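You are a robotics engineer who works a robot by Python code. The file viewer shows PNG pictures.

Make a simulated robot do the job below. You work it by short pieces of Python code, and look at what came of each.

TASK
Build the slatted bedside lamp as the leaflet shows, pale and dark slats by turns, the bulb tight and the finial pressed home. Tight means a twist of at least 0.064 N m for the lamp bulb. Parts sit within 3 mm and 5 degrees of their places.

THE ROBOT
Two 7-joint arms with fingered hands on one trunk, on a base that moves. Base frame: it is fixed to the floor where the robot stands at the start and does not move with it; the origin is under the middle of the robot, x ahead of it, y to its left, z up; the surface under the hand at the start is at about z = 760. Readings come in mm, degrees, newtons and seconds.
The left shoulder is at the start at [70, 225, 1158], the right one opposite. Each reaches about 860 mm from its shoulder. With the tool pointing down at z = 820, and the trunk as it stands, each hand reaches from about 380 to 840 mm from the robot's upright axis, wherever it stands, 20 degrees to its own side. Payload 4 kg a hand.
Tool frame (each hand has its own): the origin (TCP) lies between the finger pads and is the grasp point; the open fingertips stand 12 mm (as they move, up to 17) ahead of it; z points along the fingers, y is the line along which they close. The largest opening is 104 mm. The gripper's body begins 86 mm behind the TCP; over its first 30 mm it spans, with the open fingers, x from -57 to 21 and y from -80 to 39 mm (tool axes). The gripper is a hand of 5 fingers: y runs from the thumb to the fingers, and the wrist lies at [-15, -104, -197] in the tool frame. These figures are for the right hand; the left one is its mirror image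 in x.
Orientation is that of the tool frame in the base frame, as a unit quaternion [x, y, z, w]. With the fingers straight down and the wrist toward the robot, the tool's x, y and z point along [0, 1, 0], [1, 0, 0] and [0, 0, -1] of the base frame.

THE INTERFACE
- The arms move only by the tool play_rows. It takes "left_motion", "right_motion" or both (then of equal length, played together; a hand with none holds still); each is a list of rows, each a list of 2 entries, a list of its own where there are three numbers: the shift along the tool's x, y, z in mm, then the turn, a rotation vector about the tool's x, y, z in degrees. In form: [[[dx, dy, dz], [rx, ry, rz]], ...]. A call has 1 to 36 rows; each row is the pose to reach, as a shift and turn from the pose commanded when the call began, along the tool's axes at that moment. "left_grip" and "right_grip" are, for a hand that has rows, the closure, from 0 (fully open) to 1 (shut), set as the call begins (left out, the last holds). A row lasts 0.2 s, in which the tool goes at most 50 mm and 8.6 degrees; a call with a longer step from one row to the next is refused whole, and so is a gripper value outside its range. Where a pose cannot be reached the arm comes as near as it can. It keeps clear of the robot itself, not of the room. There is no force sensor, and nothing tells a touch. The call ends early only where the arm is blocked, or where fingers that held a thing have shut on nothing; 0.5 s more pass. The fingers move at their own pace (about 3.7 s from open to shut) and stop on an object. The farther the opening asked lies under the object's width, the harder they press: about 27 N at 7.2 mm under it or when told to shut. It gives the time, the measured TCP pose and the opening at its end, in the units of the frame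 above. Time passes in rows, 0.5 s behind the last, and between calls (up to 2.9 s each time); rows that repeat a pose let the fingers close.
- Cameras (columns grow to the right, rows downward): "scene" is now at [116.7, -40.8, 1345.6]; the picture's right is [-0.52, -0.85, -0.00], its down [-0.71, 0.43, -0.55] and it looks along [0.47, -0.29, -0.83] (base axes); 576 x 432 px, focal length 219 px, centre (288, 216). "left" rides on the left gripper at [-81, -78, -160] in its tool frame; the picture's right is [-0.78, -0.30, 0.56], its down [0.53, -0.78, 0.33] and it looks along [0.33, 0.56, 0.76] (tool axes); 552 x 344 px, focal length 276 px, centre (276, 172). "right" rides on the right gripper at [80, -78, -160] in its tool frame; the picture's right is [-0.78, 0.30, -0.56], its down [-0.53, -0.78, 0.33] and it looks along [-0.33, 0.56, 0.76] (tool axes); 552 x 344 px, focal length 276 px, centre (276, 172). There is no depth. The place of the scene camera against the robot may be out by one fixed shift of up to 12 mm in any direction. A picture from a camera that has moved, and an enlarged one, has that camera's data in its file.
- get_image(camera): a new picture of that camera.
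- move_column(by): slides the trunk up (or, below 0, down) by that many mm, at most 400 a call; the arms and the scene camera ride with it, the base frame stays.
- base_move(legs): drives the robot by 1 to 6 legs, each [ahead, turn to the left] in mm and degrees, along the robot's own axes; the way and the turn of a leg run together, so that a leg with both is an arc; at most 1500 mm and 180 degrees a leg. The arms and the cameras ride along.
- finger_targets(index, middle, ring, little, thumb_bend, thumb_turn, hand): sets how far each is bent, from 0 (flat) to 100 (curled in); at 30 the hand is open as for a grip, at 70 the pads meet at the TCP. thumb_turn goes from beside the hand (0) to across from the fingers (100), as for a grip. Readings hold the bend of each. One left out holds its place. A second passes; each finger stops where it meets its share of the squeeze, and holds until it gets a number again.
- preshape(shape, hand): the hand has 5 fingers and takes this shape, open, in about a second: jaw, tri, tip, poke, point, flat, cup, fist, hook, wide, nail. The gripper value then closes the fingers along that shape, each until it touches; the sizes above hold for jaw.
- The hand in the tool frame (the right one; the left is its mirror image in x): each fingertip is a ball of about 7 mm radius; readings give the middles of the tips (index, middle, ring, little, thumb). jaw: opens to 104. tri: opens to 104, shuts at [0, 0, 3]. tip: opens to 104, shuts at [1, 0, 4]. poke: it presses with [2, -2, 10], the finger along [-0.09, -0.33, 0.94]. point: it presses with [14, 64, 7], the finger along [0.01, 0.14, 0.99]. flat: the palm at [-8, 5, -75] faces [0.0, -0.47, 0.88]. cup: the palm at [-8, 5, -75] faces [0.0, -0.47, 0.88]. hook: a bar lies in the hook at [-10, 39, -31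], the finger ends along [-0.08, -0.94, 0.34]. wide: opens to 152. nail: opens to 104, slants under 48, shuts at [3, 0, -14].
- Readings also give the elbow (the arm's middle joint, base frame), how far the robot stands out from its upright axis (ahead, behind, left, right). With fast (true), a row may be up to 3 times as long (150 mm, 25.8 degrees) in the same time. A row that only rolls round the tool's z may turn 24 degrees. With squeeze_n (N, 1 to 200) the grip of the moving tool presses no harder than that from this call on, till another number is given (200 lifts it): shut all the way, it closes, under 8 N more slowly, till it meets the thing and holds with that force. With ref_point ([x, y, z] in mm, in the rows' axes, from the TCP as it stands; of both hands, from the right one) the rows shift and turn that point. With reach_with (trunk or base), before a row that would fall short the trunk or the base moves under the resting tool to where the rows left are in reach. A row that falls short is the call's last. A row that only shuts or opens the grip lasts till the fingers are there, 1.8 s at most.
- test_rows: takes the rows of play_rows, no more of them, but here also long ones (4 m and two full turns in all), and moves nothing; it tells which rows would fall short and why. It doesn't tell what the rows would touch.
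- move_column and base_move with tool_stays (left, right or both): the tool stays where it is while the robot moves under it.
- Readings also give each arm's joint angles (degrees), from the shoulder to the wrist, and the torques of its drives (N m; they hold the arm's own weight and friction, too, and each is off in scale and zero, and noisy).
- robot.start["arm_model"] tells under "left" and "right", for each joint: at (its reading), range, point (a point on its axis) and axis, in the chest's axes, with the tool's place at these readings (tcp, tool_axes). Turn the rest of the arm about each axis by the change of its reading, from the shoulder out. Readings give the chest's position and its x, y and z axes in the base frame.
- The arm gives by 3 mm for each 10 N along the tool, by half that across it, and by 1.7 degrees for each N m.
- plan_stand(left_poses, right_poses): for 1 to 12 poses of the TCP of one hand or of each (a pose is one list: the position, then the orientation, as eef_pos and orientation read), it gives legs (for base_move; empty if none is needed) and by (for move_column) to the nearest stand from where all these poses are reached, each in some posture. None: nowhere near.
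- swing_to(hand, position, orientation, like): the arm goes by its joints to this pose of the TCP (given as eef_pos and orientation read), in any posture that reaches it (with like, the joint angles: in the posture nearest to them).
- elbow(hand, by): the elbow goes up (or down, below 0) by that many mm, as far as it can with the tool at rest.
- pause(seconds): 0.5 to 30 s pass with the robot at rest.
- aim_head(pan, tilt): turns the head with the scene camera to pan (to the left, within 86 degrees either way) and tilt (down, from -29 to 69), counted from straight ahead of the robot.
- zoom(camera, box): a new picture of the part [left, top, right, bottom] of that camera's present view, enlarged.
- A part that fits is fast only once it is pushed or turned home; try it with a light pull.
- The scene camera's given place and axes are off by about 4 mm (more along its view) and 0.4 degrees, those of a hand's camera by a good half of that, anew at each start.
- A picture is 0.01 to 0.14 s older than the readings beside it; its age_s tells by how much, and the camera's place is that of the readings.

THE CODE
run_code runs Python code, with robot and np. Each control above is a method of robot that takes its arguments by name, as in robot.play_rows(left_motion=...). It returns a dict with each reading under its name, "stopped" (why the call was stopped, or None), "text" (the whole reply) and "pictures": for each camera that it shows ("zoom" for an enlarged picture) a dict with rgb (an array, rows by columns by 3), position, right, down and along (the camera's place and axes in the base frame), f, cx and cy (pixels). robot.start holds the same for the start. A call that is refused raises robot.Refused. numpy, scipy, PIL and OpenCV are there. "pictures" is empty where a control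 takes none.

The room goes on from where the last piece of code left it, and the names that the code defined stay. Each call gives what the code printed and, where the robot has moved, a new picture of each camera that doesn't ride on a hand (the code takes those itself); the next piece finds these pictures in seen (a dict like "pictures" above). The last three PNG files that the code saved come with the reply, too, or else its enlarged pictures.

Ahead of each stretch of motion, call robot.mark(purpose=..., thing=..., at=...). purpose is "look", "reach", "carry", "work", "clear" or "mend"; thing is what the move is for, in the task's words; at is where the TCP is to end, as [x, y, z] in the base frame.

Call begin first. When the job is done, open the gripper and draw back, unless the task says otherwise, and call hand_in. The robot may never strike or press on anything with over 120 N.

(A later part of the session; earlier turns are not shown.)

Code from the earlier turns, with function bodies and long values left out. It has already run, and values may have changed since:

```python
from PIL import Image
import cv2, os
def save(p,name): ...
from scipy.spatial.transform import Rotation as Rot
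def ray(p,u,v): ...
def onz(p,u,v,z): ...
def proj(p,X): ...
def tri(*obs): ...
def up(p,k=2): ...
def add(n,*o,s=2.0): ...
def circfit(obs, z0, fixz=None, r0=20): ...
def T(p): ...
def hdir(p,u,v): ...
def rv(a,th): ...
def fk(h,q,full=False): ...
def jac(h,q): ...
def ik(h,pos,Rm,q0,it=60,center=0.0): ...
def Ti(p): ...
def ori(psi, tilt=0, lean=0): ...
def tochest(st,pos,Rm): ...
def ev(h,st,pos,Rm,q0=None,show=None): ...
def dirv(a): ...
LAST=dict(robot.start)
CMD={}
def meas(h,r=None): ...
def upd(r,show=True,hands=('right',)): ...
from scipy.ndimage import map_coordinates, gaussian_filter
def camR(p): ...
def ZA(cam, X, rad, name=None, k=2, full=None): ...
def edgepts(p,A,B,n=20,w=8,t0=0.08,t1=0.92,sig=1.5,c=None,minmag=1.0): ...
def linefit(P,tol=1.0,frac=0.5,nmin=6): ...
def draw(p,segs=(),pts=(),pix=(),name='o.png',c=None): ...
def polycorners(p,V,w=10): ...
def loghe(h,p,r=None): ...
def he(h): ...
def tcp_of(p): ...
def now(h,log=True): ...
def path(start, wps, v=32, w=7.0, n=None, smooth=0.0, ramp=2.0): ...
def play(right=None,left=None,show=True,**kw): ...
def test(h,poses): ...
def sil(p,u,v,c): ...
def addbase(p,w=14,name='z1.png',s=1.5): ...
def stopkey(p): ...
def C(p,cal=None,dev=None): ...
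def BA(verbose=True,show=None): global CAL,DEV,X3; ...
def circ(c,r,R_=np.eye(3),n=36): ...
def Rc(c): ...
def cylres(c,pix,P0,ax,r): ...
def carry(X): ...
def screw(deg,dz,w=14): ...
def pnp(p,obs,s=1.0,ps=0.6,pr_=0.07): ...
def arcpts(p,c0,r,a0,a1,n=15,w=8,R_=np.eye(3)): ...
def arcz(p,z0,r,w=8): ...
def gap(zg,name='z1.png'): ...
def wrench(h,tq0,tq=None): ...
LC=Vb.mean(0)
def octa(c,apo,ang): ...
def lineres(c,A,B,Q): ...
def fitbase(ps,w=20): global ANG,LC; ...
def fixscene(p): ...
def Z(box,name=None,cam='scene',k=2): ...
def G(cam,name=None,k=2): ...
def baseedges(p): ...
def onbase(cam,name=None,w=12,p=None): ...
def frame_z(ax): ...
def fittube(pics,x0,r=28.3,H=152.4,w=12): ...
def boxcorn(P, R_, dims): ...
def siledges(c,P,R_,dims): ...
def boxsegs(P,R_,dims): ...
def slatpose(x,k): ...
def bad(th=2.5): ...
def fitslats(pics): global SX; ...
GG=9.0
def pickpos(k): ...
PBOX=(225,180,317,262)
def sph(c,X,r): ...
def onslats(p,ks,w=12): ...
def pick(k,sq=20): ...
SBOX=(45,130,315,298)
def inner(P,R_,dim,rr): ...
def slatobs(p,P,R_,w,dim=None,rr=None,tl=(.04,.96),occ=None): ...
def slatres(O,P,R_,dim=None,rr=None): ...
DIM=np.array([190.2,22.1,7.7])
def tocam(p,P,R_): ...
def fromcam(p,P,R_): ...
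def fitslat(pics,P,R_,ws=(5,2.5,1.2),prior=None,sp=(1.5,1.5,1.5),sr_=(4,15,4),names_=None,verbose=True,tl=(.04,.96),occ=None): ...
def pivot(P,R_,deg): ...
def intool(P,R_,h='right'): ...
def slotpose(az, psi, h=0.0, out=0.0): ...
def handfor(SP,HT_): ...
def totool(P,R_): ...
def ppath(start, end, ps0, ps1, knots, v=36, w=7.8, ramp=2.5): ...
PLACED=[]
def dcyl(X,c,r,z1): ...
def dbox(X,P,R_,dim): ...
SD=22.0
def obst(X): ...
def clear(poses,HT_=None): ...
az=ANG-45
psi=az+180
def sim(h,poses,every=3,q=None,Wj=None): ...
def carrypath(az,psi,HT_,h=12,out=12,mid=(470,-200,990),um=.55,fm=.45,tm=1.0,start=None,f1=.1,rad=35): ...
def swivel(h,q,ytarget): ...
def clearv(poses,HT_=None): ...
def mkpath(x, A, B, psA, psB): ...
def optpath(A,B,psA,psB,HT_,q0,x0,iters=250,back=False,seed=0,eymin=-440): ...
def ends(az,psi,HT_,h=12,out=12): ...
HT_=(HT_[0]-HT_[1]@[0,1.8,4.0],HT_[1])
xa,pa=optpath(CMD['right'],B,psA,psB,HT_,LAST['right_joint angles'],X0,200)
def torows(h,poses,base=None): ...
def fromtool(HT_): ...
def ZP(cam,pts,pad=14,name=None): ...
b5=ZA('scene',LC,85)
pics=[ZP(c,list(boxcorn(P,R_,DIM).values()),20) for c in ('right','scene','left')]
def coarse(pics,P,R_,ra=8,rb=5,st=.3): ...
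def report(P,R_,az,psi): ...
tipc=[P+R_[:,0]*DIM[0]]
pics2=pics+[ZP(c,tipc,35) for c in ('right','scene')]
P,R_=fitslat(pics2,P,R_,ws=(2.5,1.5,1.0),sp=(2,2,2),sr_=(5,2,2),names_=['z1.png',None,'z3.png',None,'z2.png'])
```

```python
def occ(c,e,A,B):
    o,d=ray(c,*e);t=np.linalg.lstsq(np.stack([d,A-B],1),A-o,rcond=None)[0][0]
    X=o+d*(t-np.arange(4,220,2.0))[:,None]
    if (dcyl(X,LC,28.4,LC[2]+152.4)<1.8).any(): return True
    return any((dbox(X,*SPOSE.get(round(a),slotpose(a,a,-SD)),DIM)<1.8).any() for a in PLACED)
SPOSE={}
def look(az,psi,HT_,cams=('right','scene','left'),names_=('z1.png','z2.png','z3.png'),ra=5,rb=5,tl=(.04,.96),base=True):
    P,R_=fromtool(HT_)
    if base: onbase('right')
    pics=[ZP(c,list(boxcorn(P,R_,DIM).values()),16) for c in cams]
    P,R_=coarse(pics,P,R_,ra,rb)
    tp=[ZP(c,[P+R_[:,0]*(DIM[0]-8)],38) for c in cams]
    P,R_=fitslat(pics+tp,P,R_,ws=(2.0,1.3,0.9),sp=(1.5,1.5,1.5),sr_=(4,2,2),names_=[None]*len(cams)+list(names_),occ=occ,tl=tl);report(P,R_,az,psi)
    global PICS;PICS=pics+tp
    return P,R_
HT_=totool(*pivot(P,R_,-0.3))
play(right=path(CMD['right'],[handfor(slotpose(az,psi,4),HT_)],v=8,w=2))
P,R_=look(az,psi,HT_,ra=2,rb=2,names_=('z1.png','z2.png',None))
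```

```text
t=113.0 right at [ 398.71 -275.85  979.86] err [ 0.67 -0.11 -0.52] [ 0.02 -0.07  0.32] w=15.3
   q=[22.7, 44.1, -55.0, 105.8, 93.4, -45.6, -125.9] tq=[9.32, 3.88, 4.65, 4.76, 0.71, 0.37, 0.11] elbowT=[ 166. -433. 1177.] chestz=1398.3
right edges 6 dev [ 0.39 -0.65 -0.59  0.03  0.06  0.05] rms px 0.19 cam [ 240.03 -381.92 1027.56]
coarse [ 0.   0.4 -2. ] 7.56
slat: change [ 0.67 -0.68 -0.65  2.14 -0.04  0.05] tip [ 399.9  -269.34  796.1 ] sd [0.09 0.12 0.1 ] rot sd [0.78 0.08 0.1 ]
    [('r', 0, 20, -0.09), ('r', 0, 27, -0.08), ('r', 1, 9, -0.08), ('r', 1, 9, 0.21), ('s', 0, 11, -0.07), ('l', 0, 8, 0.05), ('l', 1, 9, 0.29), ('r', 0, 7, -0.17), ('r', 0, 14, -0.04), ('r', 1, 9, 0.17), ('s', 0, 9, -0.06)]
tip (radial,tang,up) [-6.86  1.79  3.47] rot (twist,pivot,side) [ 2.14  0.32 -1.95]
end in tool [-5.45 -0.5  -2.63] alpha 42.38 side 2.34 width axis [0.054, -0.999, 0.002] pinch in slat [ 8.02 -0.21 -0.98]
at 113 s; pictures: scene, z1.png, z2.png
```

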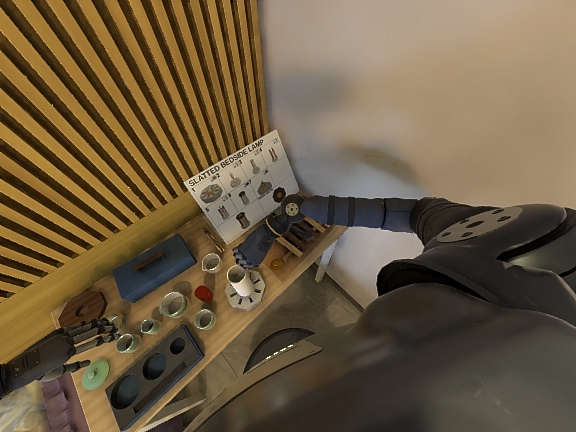

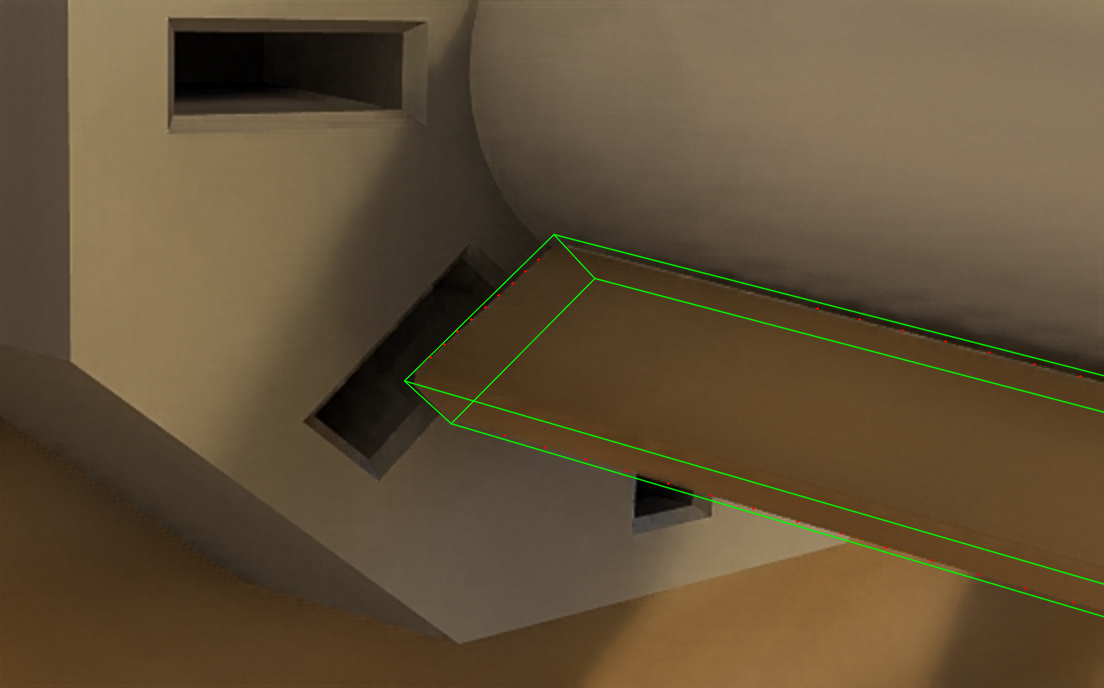

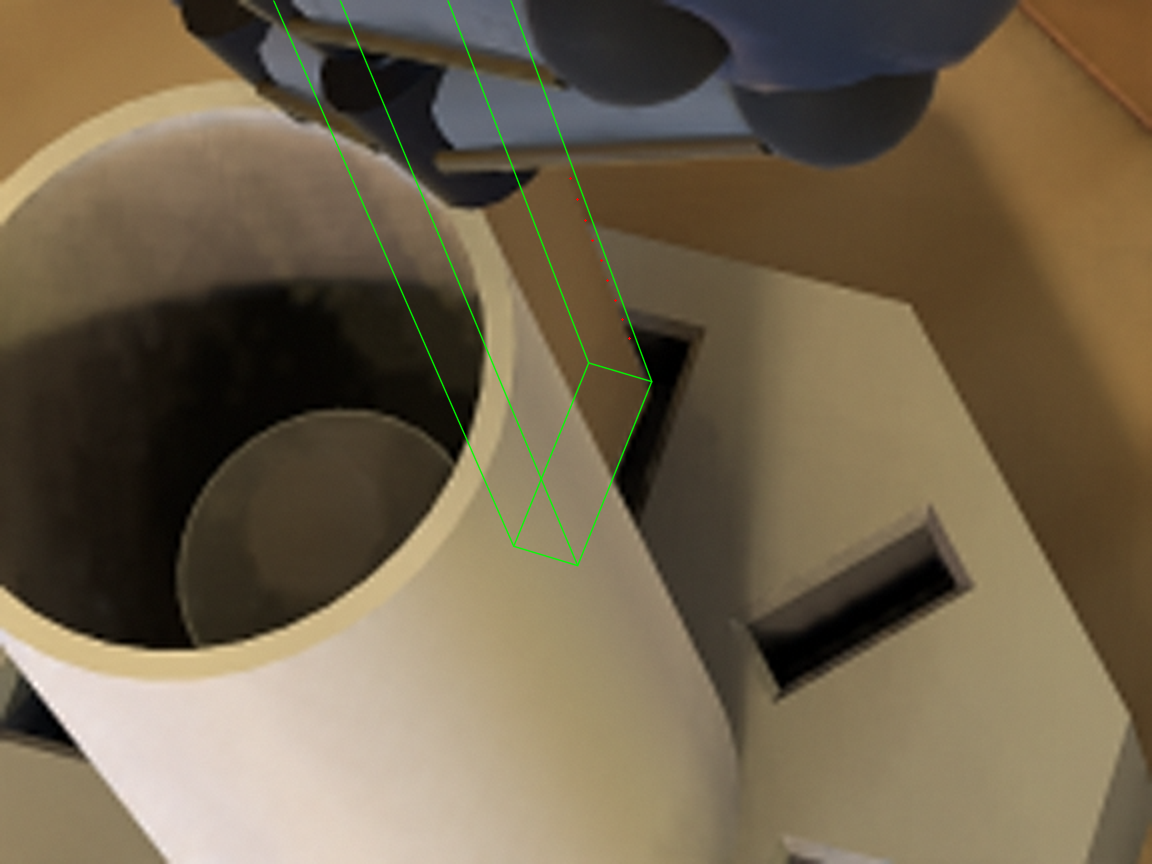

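```python
print(LAST['right_fingertips'],LAST['right_bend'])
def rewarp(p,q):
    # picture p resampled into the pixel grid of q (same camera)
    s=p['f']/q['f'];M=np.array([[s,0,p['cx']-s*q['cx']+.5*s-.5],[0,s,p['cy']-s*q['cy']+.5*s-.5]])
    return cv2.warpAffine(p['rgb'],M,q['rgb'].shape[1::-1],flags=cv2.INTER_CUBIC|cv2.WARP_INVERSE_MAP)
zz=Z(PBOX,'z1.png',cam='right');Image.fromarray(rewarp(pics[0],zz)).save('z2.png')
_=ZA('left',CMD['right'][0],35,'z3.png')
```

```text
[[-0.3, 14.8, 4.4], [-8.8, -3.4, -58.5], [-24.6, -4.3, -66.6], [-37.1, -5.5, -69.9], [3.0, -16.5, 1.4]] [63.0, 100.0, 100.0, 100.0, 62.0, 100.0]
at 113 s; pictures: z1.png, z2.png, z3.png
```

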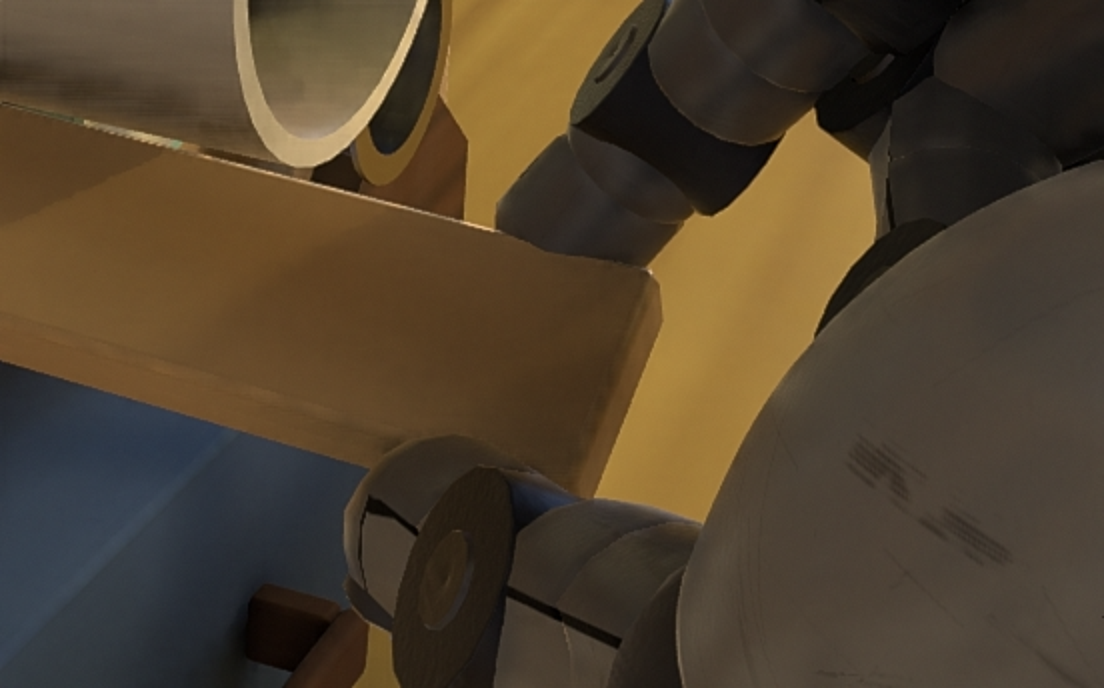

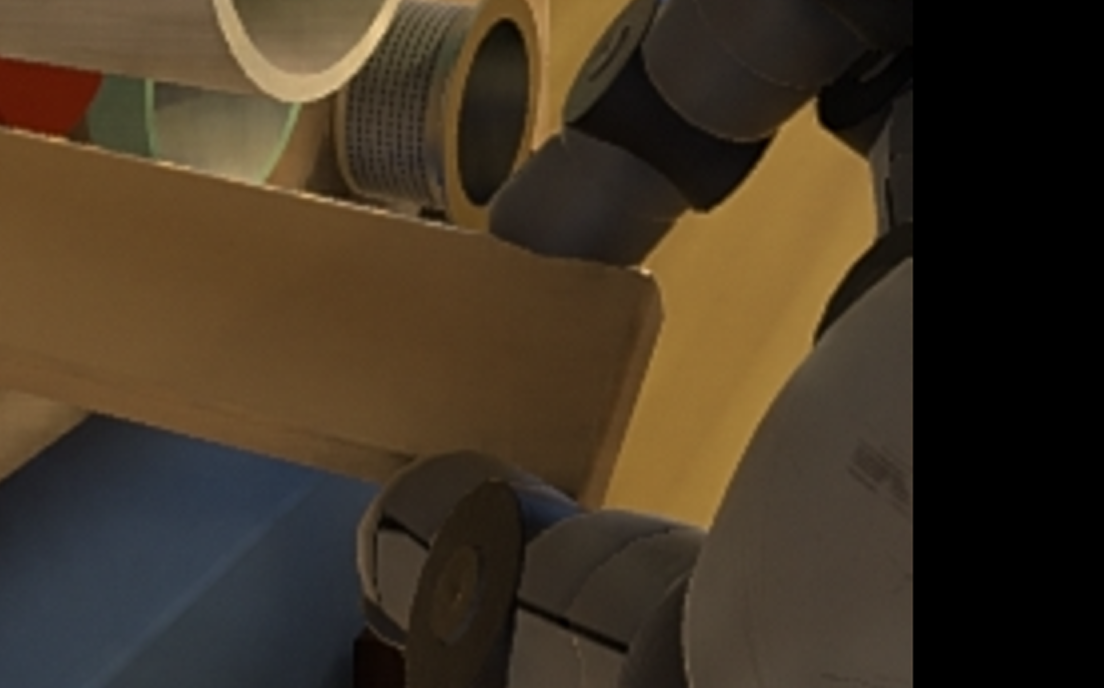

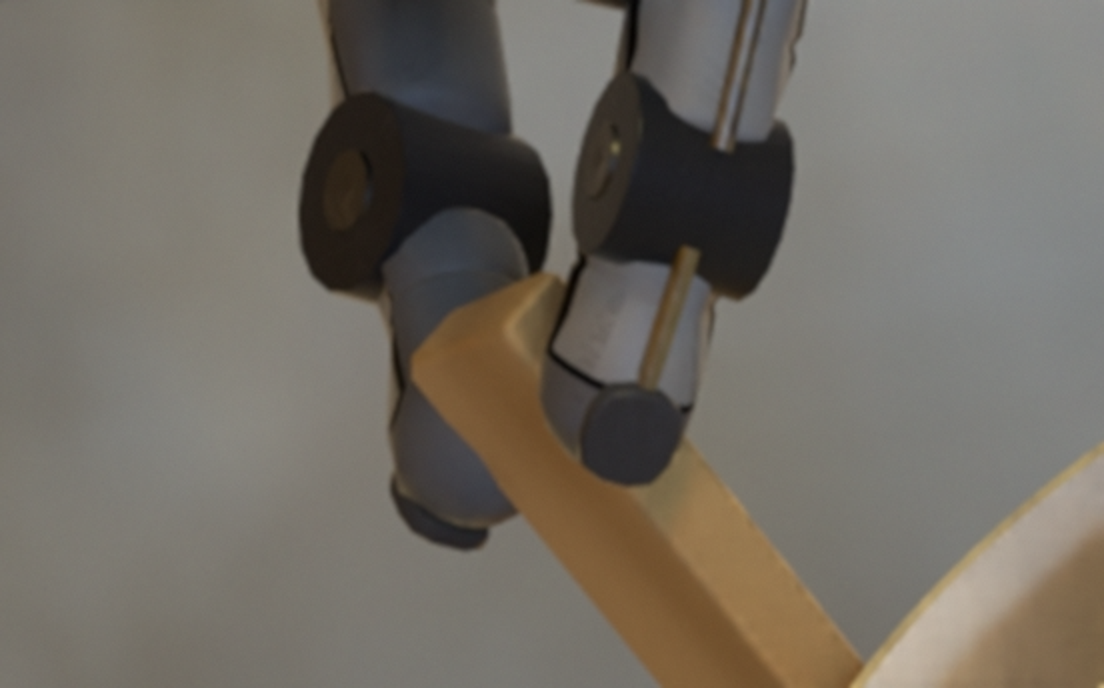

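```python
HT_=totool(P,R_)
play(right=path(CMD['right'],[handfor(slotpose(az,psi,3.5),HT_)],v=5,w=1.5))
P,R_=look(az,psi,HT_,ra=3,rb=4,names_=('z1.png','z2.png',None));print(LAST['right_fingertips'])
```

```text
t=114.1 right at [ 398.51 -275.92  981.69] err [0.99 0.57 1.17] [ 0.15 -0.04  0.22] w=15.5
   q=[23.9, 44.1, -55.7, 106.1, 92.0, -47.2, -125.9] tq=[9.6, 3.89, 4.71, 4.62, 0.61, 0.51, 0.03] elbowT=[ 171. -436. 1174.] chestz=1398.3
right edges 5 dev [-0.69 -1.97 -1.14  0.02 -0.02  0.03] rms px 0.25 cam [ 242.35 -385.89 1031.85]
coarse [ 0.  -2.1  2.3] 7.96
slat: change [-0.45 -1.05  0.36  0.57  0.57  0.15] tip [ 395.25 -283.87  796.78] sd [0.12 0.15 0.1 ] rot sd [0.86 0.08 0.11]
    [('r', 0, 23, 0.01), ('r', 0, 28, -0.11), ('r', 1, 9, -0.12), ('r', 1, 8, -0.02), ('l', 0, 8, 0.24), ('l', 1, 9, 0.26), ('r', 0, 9, -0.17), ('r', 0, 13, -0.11), ('r', 1, 7, 0.1)]
tip (radial,tang,up) [ 6.7  -5.19  4.15] rot (twist,pivot,side) [ 0.56 -1.52  2.46]
end in tool [-5.76  0.93 -2.98] alpha 40.76 side -0.07 width axis [0.028, -0.999, -0.034] pinch in slat [ 8.44  0.86 -1.32]
[[0.3, 14.8, 3.8], [-8.8, -3.4, -58.5], [-24.6, -4.3, -66.6], [-37.1, -5.5, -69.9], [2.3, -16.3, 2.4]]
at 114 s; pictures: scene, z1.png, z2.png
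```

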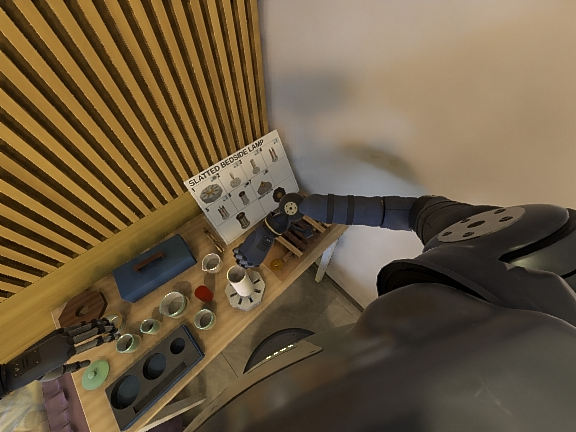

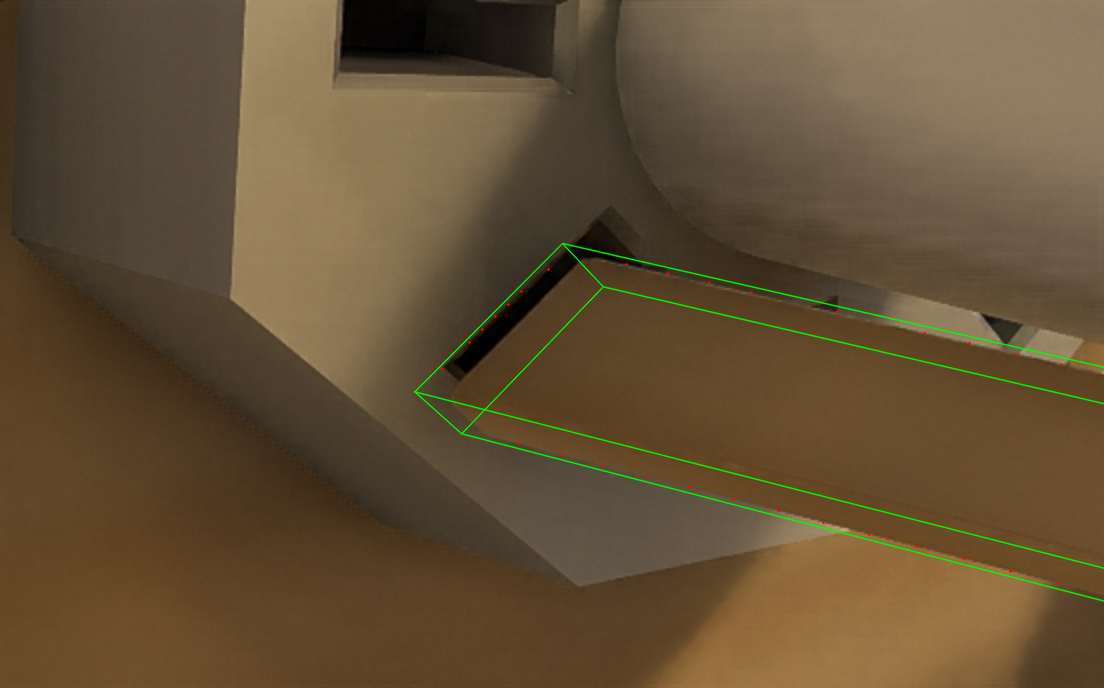

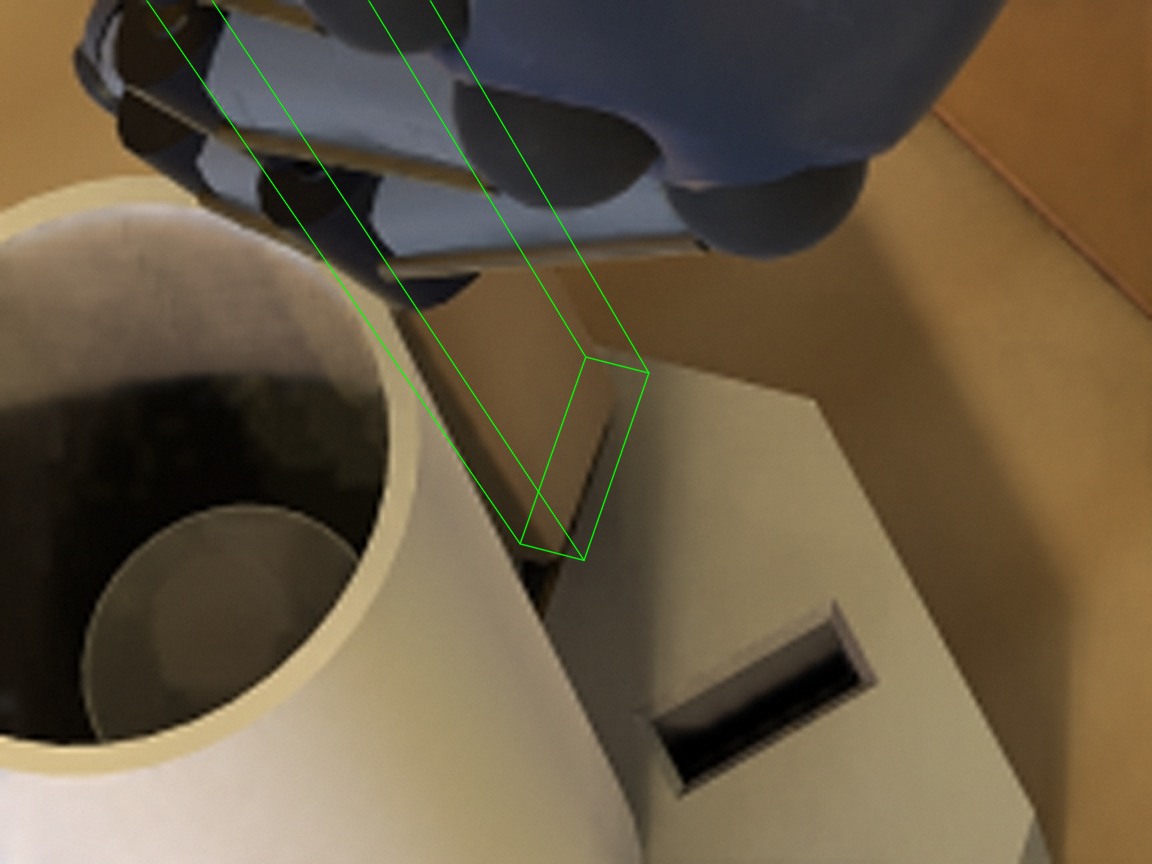

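```python
P,R_=fitslat(PICS,*pivot(P,R_,1.5),ws=(1.5,1.0,0.8),sr_=(4,2,2),names_=[None]*3+['z2.png','z3.png'],occ=occ);report(P,R_,az,psi)
zz2=Z(PBOX,'z1.png',cam='right')
def track(a,b,box):
    x0,y0,x1,y1=box;g=lambda p:cv2.GaussianBlur(cv2.Laplacian(cv2.GaussianBlur(np.log(p.astype(np.float32).mean(2)+10),(0,0),2),cv2.CV_32F),(0,0),1)
    m_=cv2.matchTemplate(g(b)[max(0,y0-35):y1+35,x0-35:x1+35],g(a)[y0:y1,x0:x1],cv2.TM_CCOEFF_NORMED);_,v,_,l=cv2.minMaxLoc(m_);return l[0]-35,l[1]-min(35,y0),round(v,2)
print('thumb',track(zz['rgb'],zz2['rgb'],(355,470,560,640)),'index',track(zz['rgb'],zz2['rgb'],(560,60,760,230)))
```

```text
slat: change [ 0.2  -0.42 -0.22 -0.84 -0.71 -0.29] tip [ 397.71 -282.15  796.48] sd [0.07 0.11 0.1 ] rot sd [0.66 0.07 0.1 ]
    [('r', 0, 25, -0.06), ('r', 0, 27, 0.08), ('r', 1, 9, 0.02), ('r', 1, 9, 0.16), ('s', 0, 14, -0.33), ('s', 1, 9, 0.05), ('l', 0, 8, -0.06), ('l', 1, 9, 0.52), ('r', 0, 10, -0.11), ('r', 0, 13, 0.05), ('r', 1, 9, 0.13), ('s', 0, 8, -0.32), ('s', 1, 9, 0.04)]
tip (radial,tang,up) [ 5.41 -2.48  3.85] rot (twist,pivot,side) [-0.3  -0.75  2.18]
end in tool [-5.69  1.3  -2.76] alpha 41.56 side 0.19 width axis [0.022, -1.0, -0.02] pinch in slat [ 8.26  1.29 -1.08]
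thumb (10, 6, 0.8) index (-9, -6, 0.85)
at 114 s; pictures: z2.png, z3.png, z1.png
```

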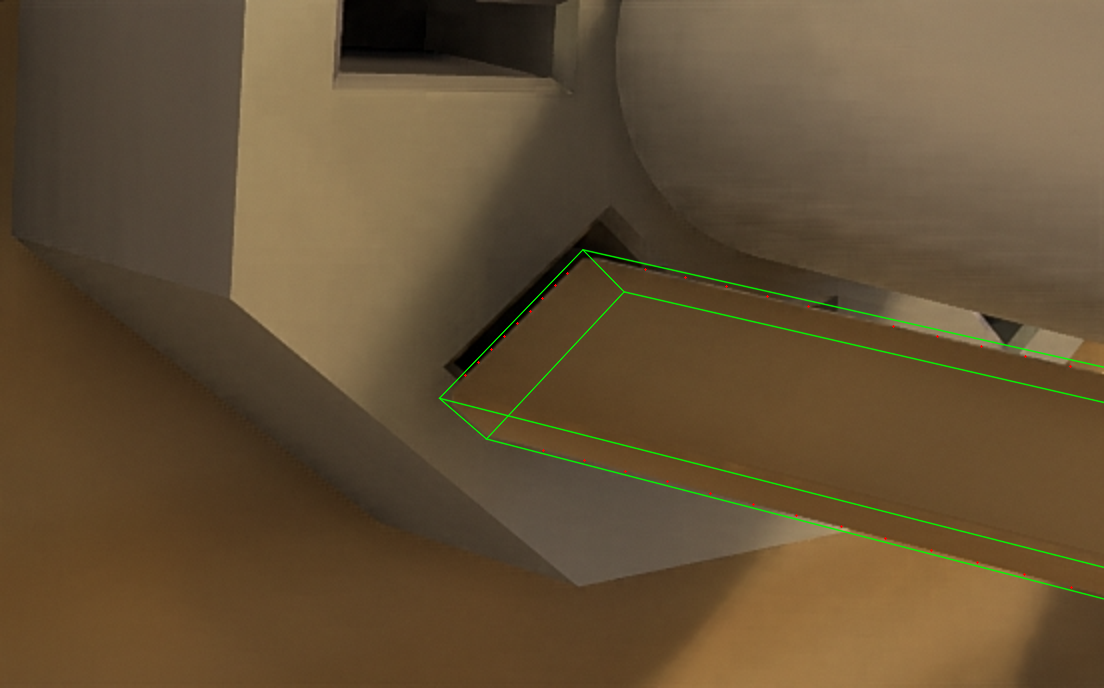

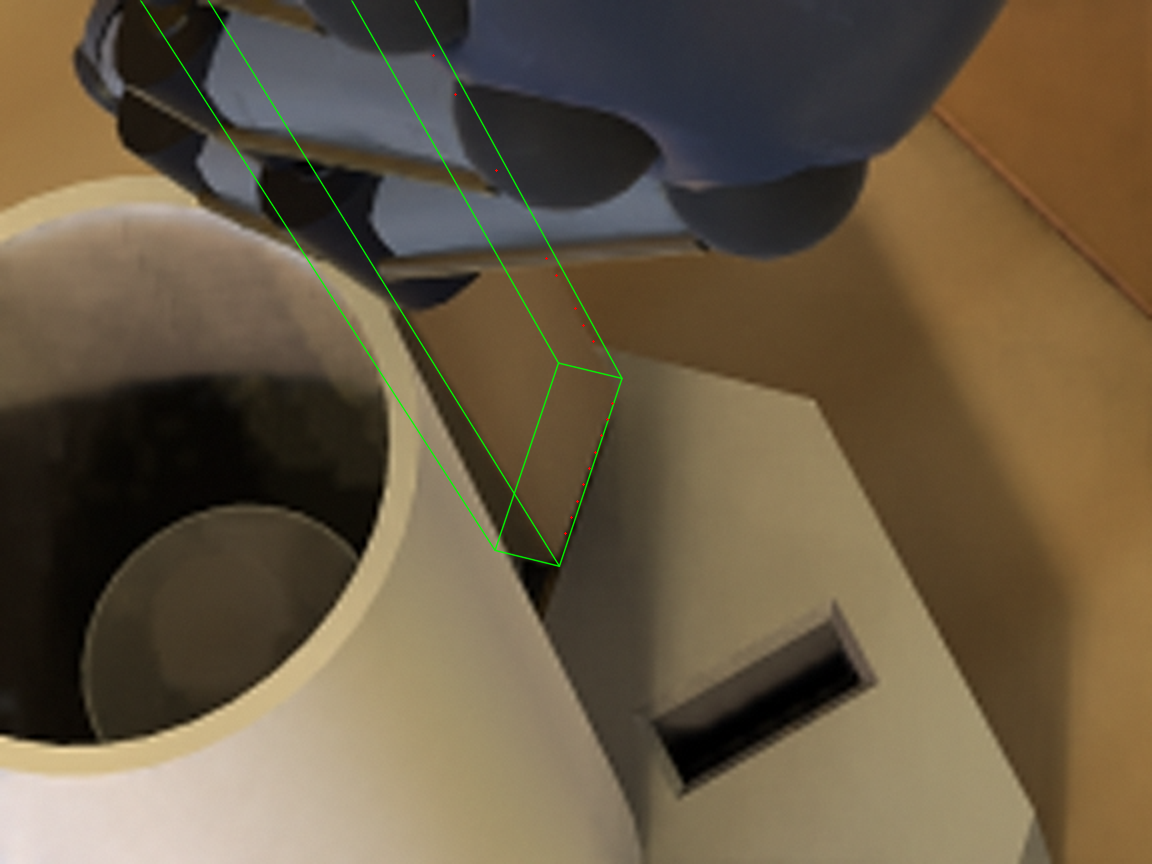

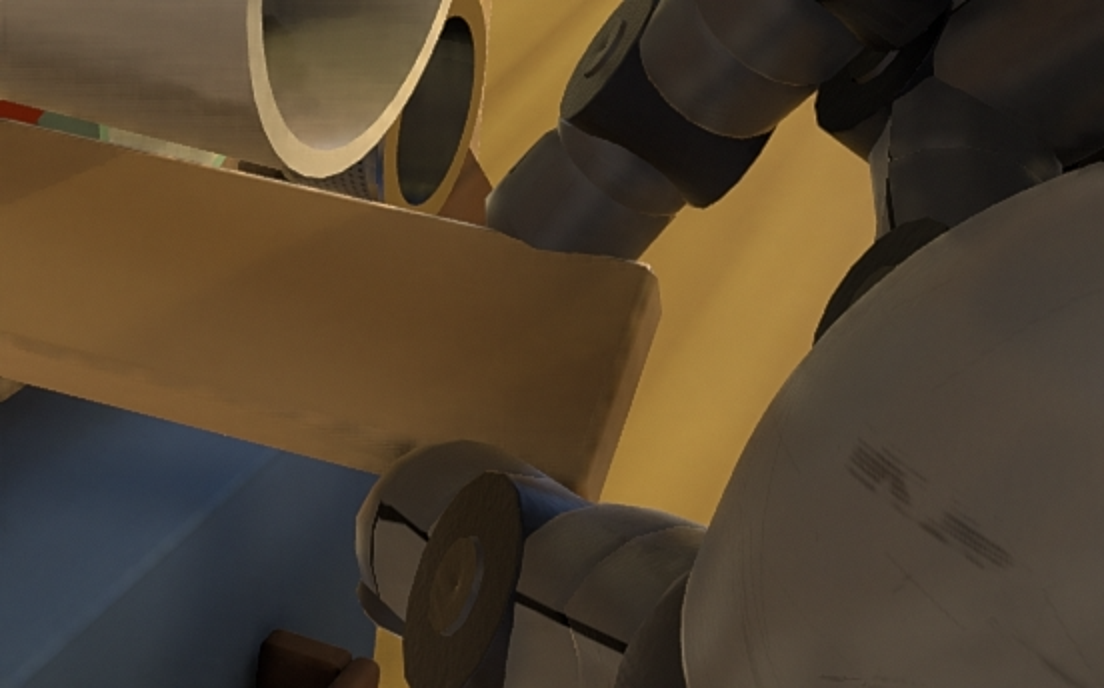

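```python
HT_=totool(P,R_)
play(right=path(CMD['right'],[handfor(slotpose(az,psi,3.0),HT_)],v=5,w=1.5))
P,R_=look(az,psi,HT_,ra=0.9,rb=4,names_=('z1.png','z2.png',None));print(LAST['right_fingertips'])
zz3=Z(PBOX,cam='right')
print('thumb',track(zz['rgb'],zz3['rgb'],(355,470,560,640)),'index',track(zz['rgb'],zz3['rgb'],(560,60,760,230)))
```

```text
t=115.0 right at [ 396.82 -276.26  980.27] err [-1.02  1.77  0.53] [ 0.09 -0.    0.23] w=15.5
   q=[22.9, 44.2, -54.4, 104.8, 95.7, -47.3, -129.1] tq=[8.89, 4.55, 5.09, 4.77, 0.78, 0.36, 0.01] elbowT=[ 165. -435. 1174.] chestz=1398.3
right edges 6 dev [-0.17  0.64 -1.95 -0.02 -0.02 -0.03] rms px 0.17 cam [ 241.28 -389.34 1026.39]
coarse [ 0.  -0.   0.5] 7.75
slat: change [-0.62  1.11  1.07  0.25  0.37 -0.35] tip [ 399.64 -277.95  796.26] sd [0.07 0.11 0.08] rot sd [0.66 0.07 0.09]
    [('r', 0, 25, -0.01), ('r', 0, 27, 0.01), ('r', 1, 9, 0.02), ('r', 1, 9, -0.04), ('s', 0, 11, 0.01), ('s', 1, 8, 0.26), ('l', 0, 12, 0.04), ('l', 1, 7, -0.02), ('r', 0, 11, -0.11), ('r', 0, 13, -0.01), ('r', 1, 9, -0.08), ('s', 0, 9, -0.23), ('s', 1, 8, 0.24)]
tip (radial,tang,up) [1.58 0.11 3.64] rot (twist,pivot,side) [0.25 0.37 0.15]
end in tool [-5.39  0.24 -4.05] alpha 41.93 side 0.02 width axis [0.023, -0.999, -0.025] pinch in slat [ 8.9   0.18 -2.15]
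[[0.3, 14.8, 3.8], [-8.8, -3.4, -58.5], [-24.6, -4.3, -66.6], [-37.1, -5.5, -69.9], [2.3, -16.3, 2.4]]
thumb (10, 6, 0.81) index (-9, -6, 0.85)
at 115 s; pictures: scene, z1.png, z2.png
```

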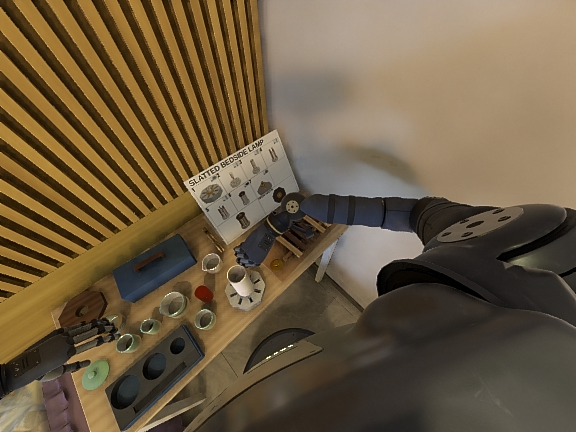

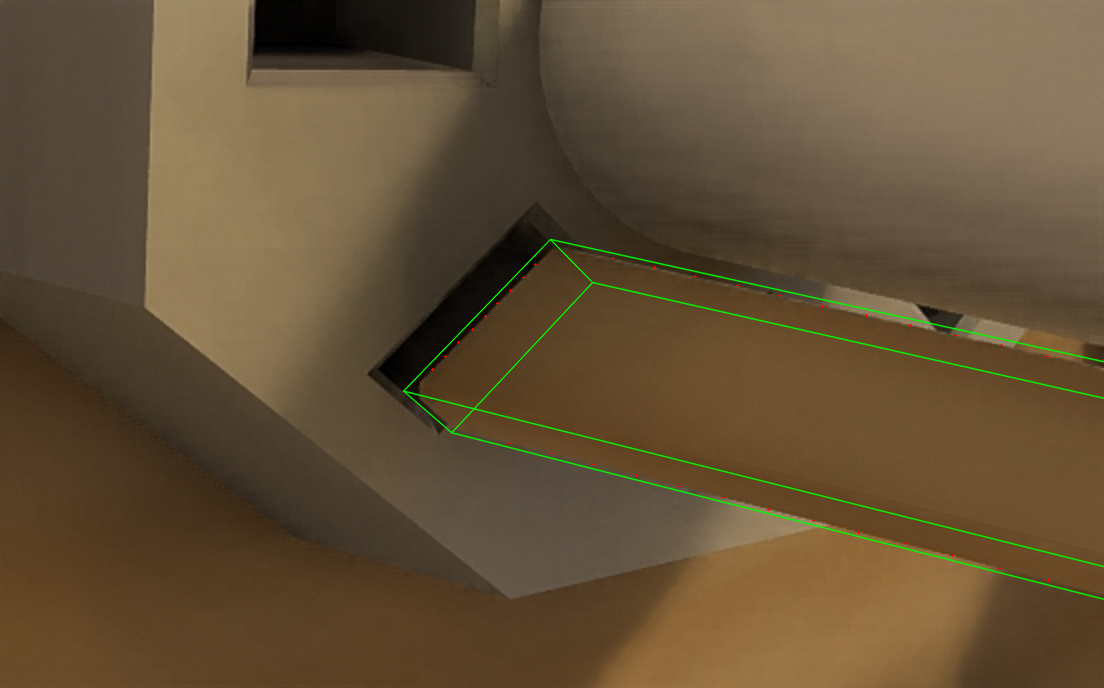

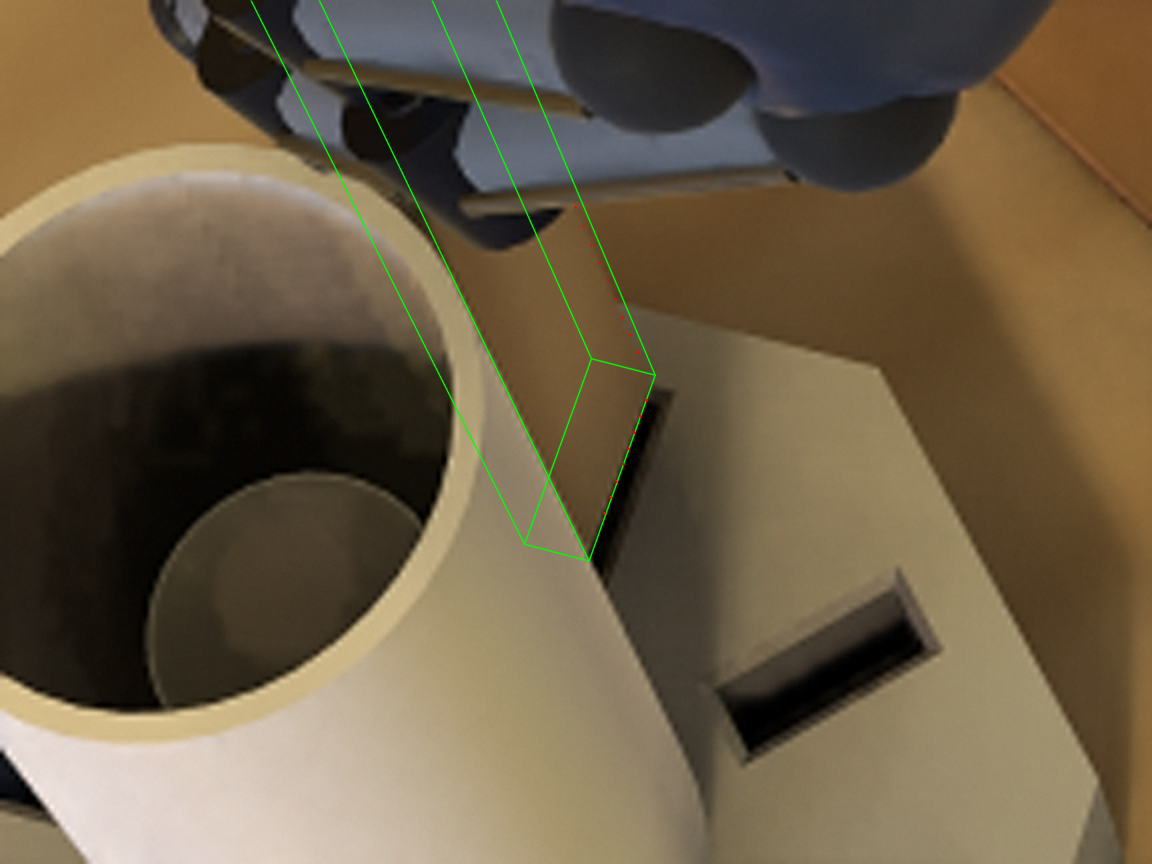

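```python
def tiperr(P,R_,az): return P+R_[:,0]*DIM[0]-(LC+dirv(az)*45.15)
def enter(P,R_,az,depth=5):
    e=tiperr(P,R_,az);p0,R0=CMD['right']
    play(right=path(CMD['right'],[(p0-[e[0],e[1],max(0,e[2]-2.5)],R0),(p0-e-[0,0,depth],R0)],v=3.5,ramp=1.5))
HT_=totool(P,R_)
enter(P,R_,az)
P,R_=look(az,psi,HT_,ra=0.9,rb=2,names_=('z1.png','z2.png',None))
```

```text
t=116.4 right at [ 396.94 -276.64  971.25] err [-0.54 -0.15  0.14] [-0.06 -0.03  0.16] w=15.5
   q=[22.2, 43.4, -54.6, 103.5, 95.7, -47.0, -130.5] tq=[8.63, 3.96, 4.86, 4.79, 0.75, 0.41, 0.02] elbowT=[ 163. -431. 1171.] chestz=1398.3
right edges 6 dev [-0.28 -0.71 -0.47  0.06  0.03  0.04] rms px 0.31 cam [ 241.26 -387.56 1016.87]
coarse [ 0.  -0.   0.1] 6.61
slat: change [ 0.83  0.23  0.27  0.47  0.2  -0.22] tip [ 399.62 -276.19  786.8 ] sd [0.07 0.11 0.08] rot sd [0.78 0.06 0.08]
    [('r', 0, 25, -0.02), ('r', 0, 27, 0.0), ('r', 1, 9, -0.02), ('s', 0, 12, 0.02), ('s', 1, 7, 0.0), ('l', 1, 7, 0.03), ('r', 0, 10, 0.03), ('r', 0, 13, -0.01), ('s', 0, 9, 0.01), ('s', 1, 7, -0.04)]
tip (radial,tang,up) [-0.15  0.39 -5.83] rot (twist,pivot,side) [0.71 0.58 0.03]
end in tool [-4.57  0.01 -3.72] alpha 42.14 side 0.14 width axis [0.03, -0.999, -0.029] pinch in slat [ 8.08 -0.07 -2.42]
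at 116 s; pictures: scene, z1.png, z2.png
```

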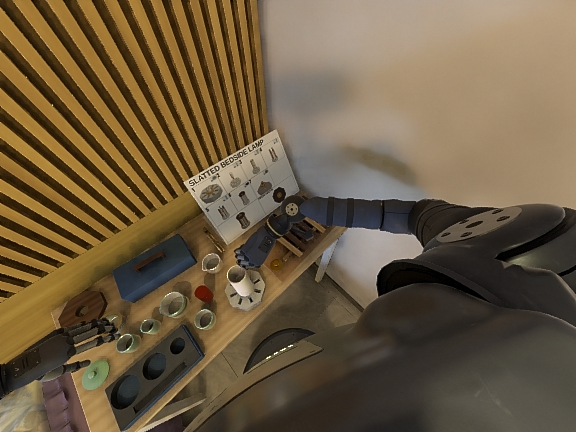

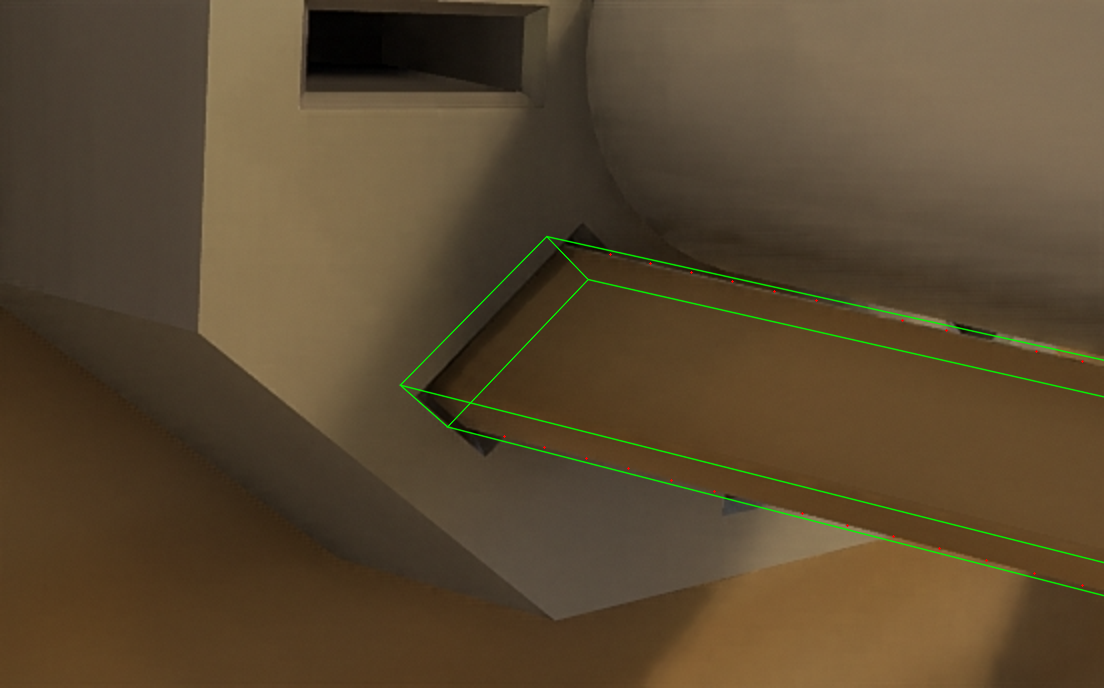

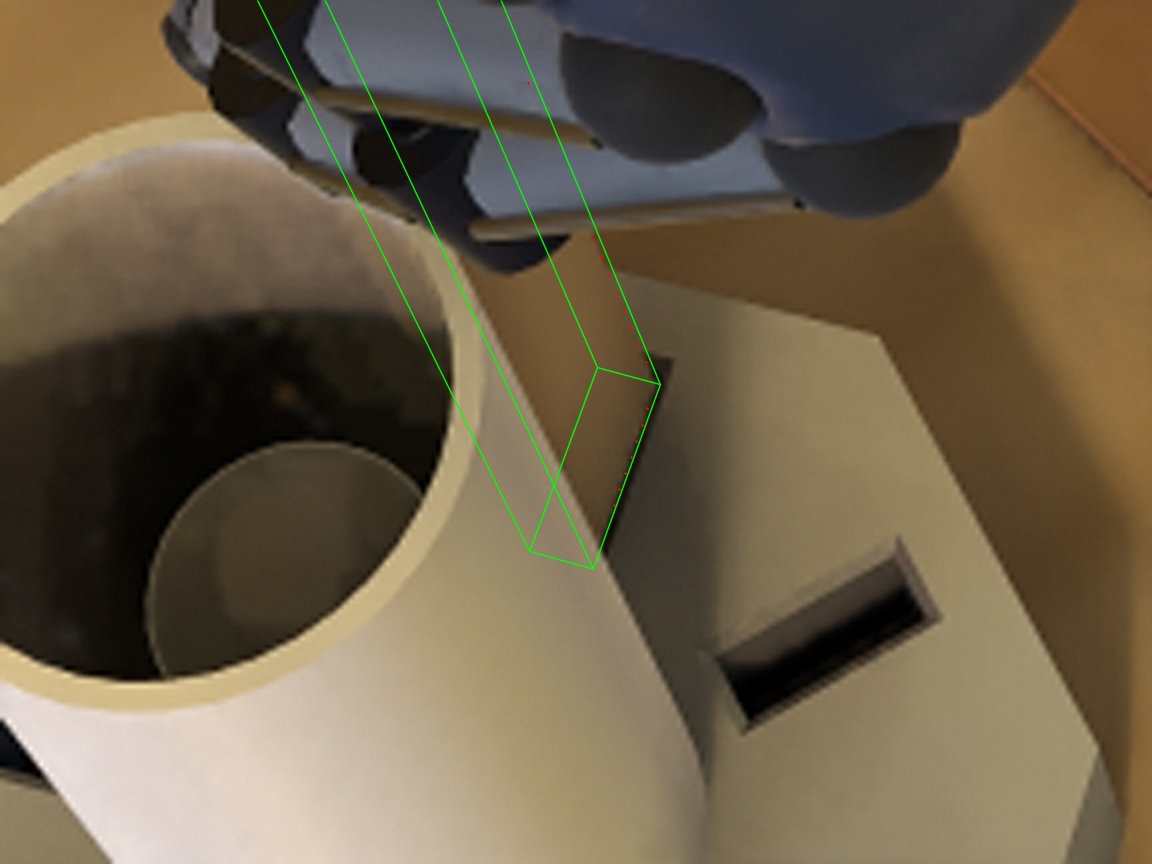

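```python
def sink(P,R_,az,depth=16.5):
    p0,R0=CMD['right'];d=slotpose(az,0,-depth)[0]-P;d[:2]*=.8
    play(right=path(CMD['right'],[(p0+d,R0)],v=5,ramp=1.5))
sink(P,R_,az)
a=ZA('left',CMD['right'][0],40,'z1.png')
robot.mark(purpose='clear',thing='pale slat',at=(CMD['right'][0]+[0,0,30]).round().tolist())
play(right=[CMD['right']],right_grip=0.76)
b=ZA('left',CMD['right'][0],40,'z2.png')
c_=Z(SBOX,'z3.png',cam='right')
```

```text
t=117.5 right at [ 398.28 -276.18  961.24] err [-0.44  0.3   0.8 ] [0.08 0.02 0.18] w=15.6
   q=[21.7, 42.4, -54.8, 101.6, 96.0, -46.9, -132.3] tq=[8.81, 4.05, 4.67, 4.81, 0.62, 0.39, 0.04] elbowT=[ 162. -426. 1168.] chestz=1398.3
t=118.8 right at [ 398.29 -276.34  961.29] err [-0.43  0.14  0.84] [0.01 0.02 0.18] w=24.5
   q=[21.8, 42.4, -54.8, 101.7, 95.9, -46.9, -132.2] tq=[9.01, 4.4, 4.73, 4.85, 0.7, 0.34, 0.06] elbowT=[ 165. -427. 1162.] chestz=1398.3
at 119 s; pictures: scene, z1.png, z2.png, z3.png
```

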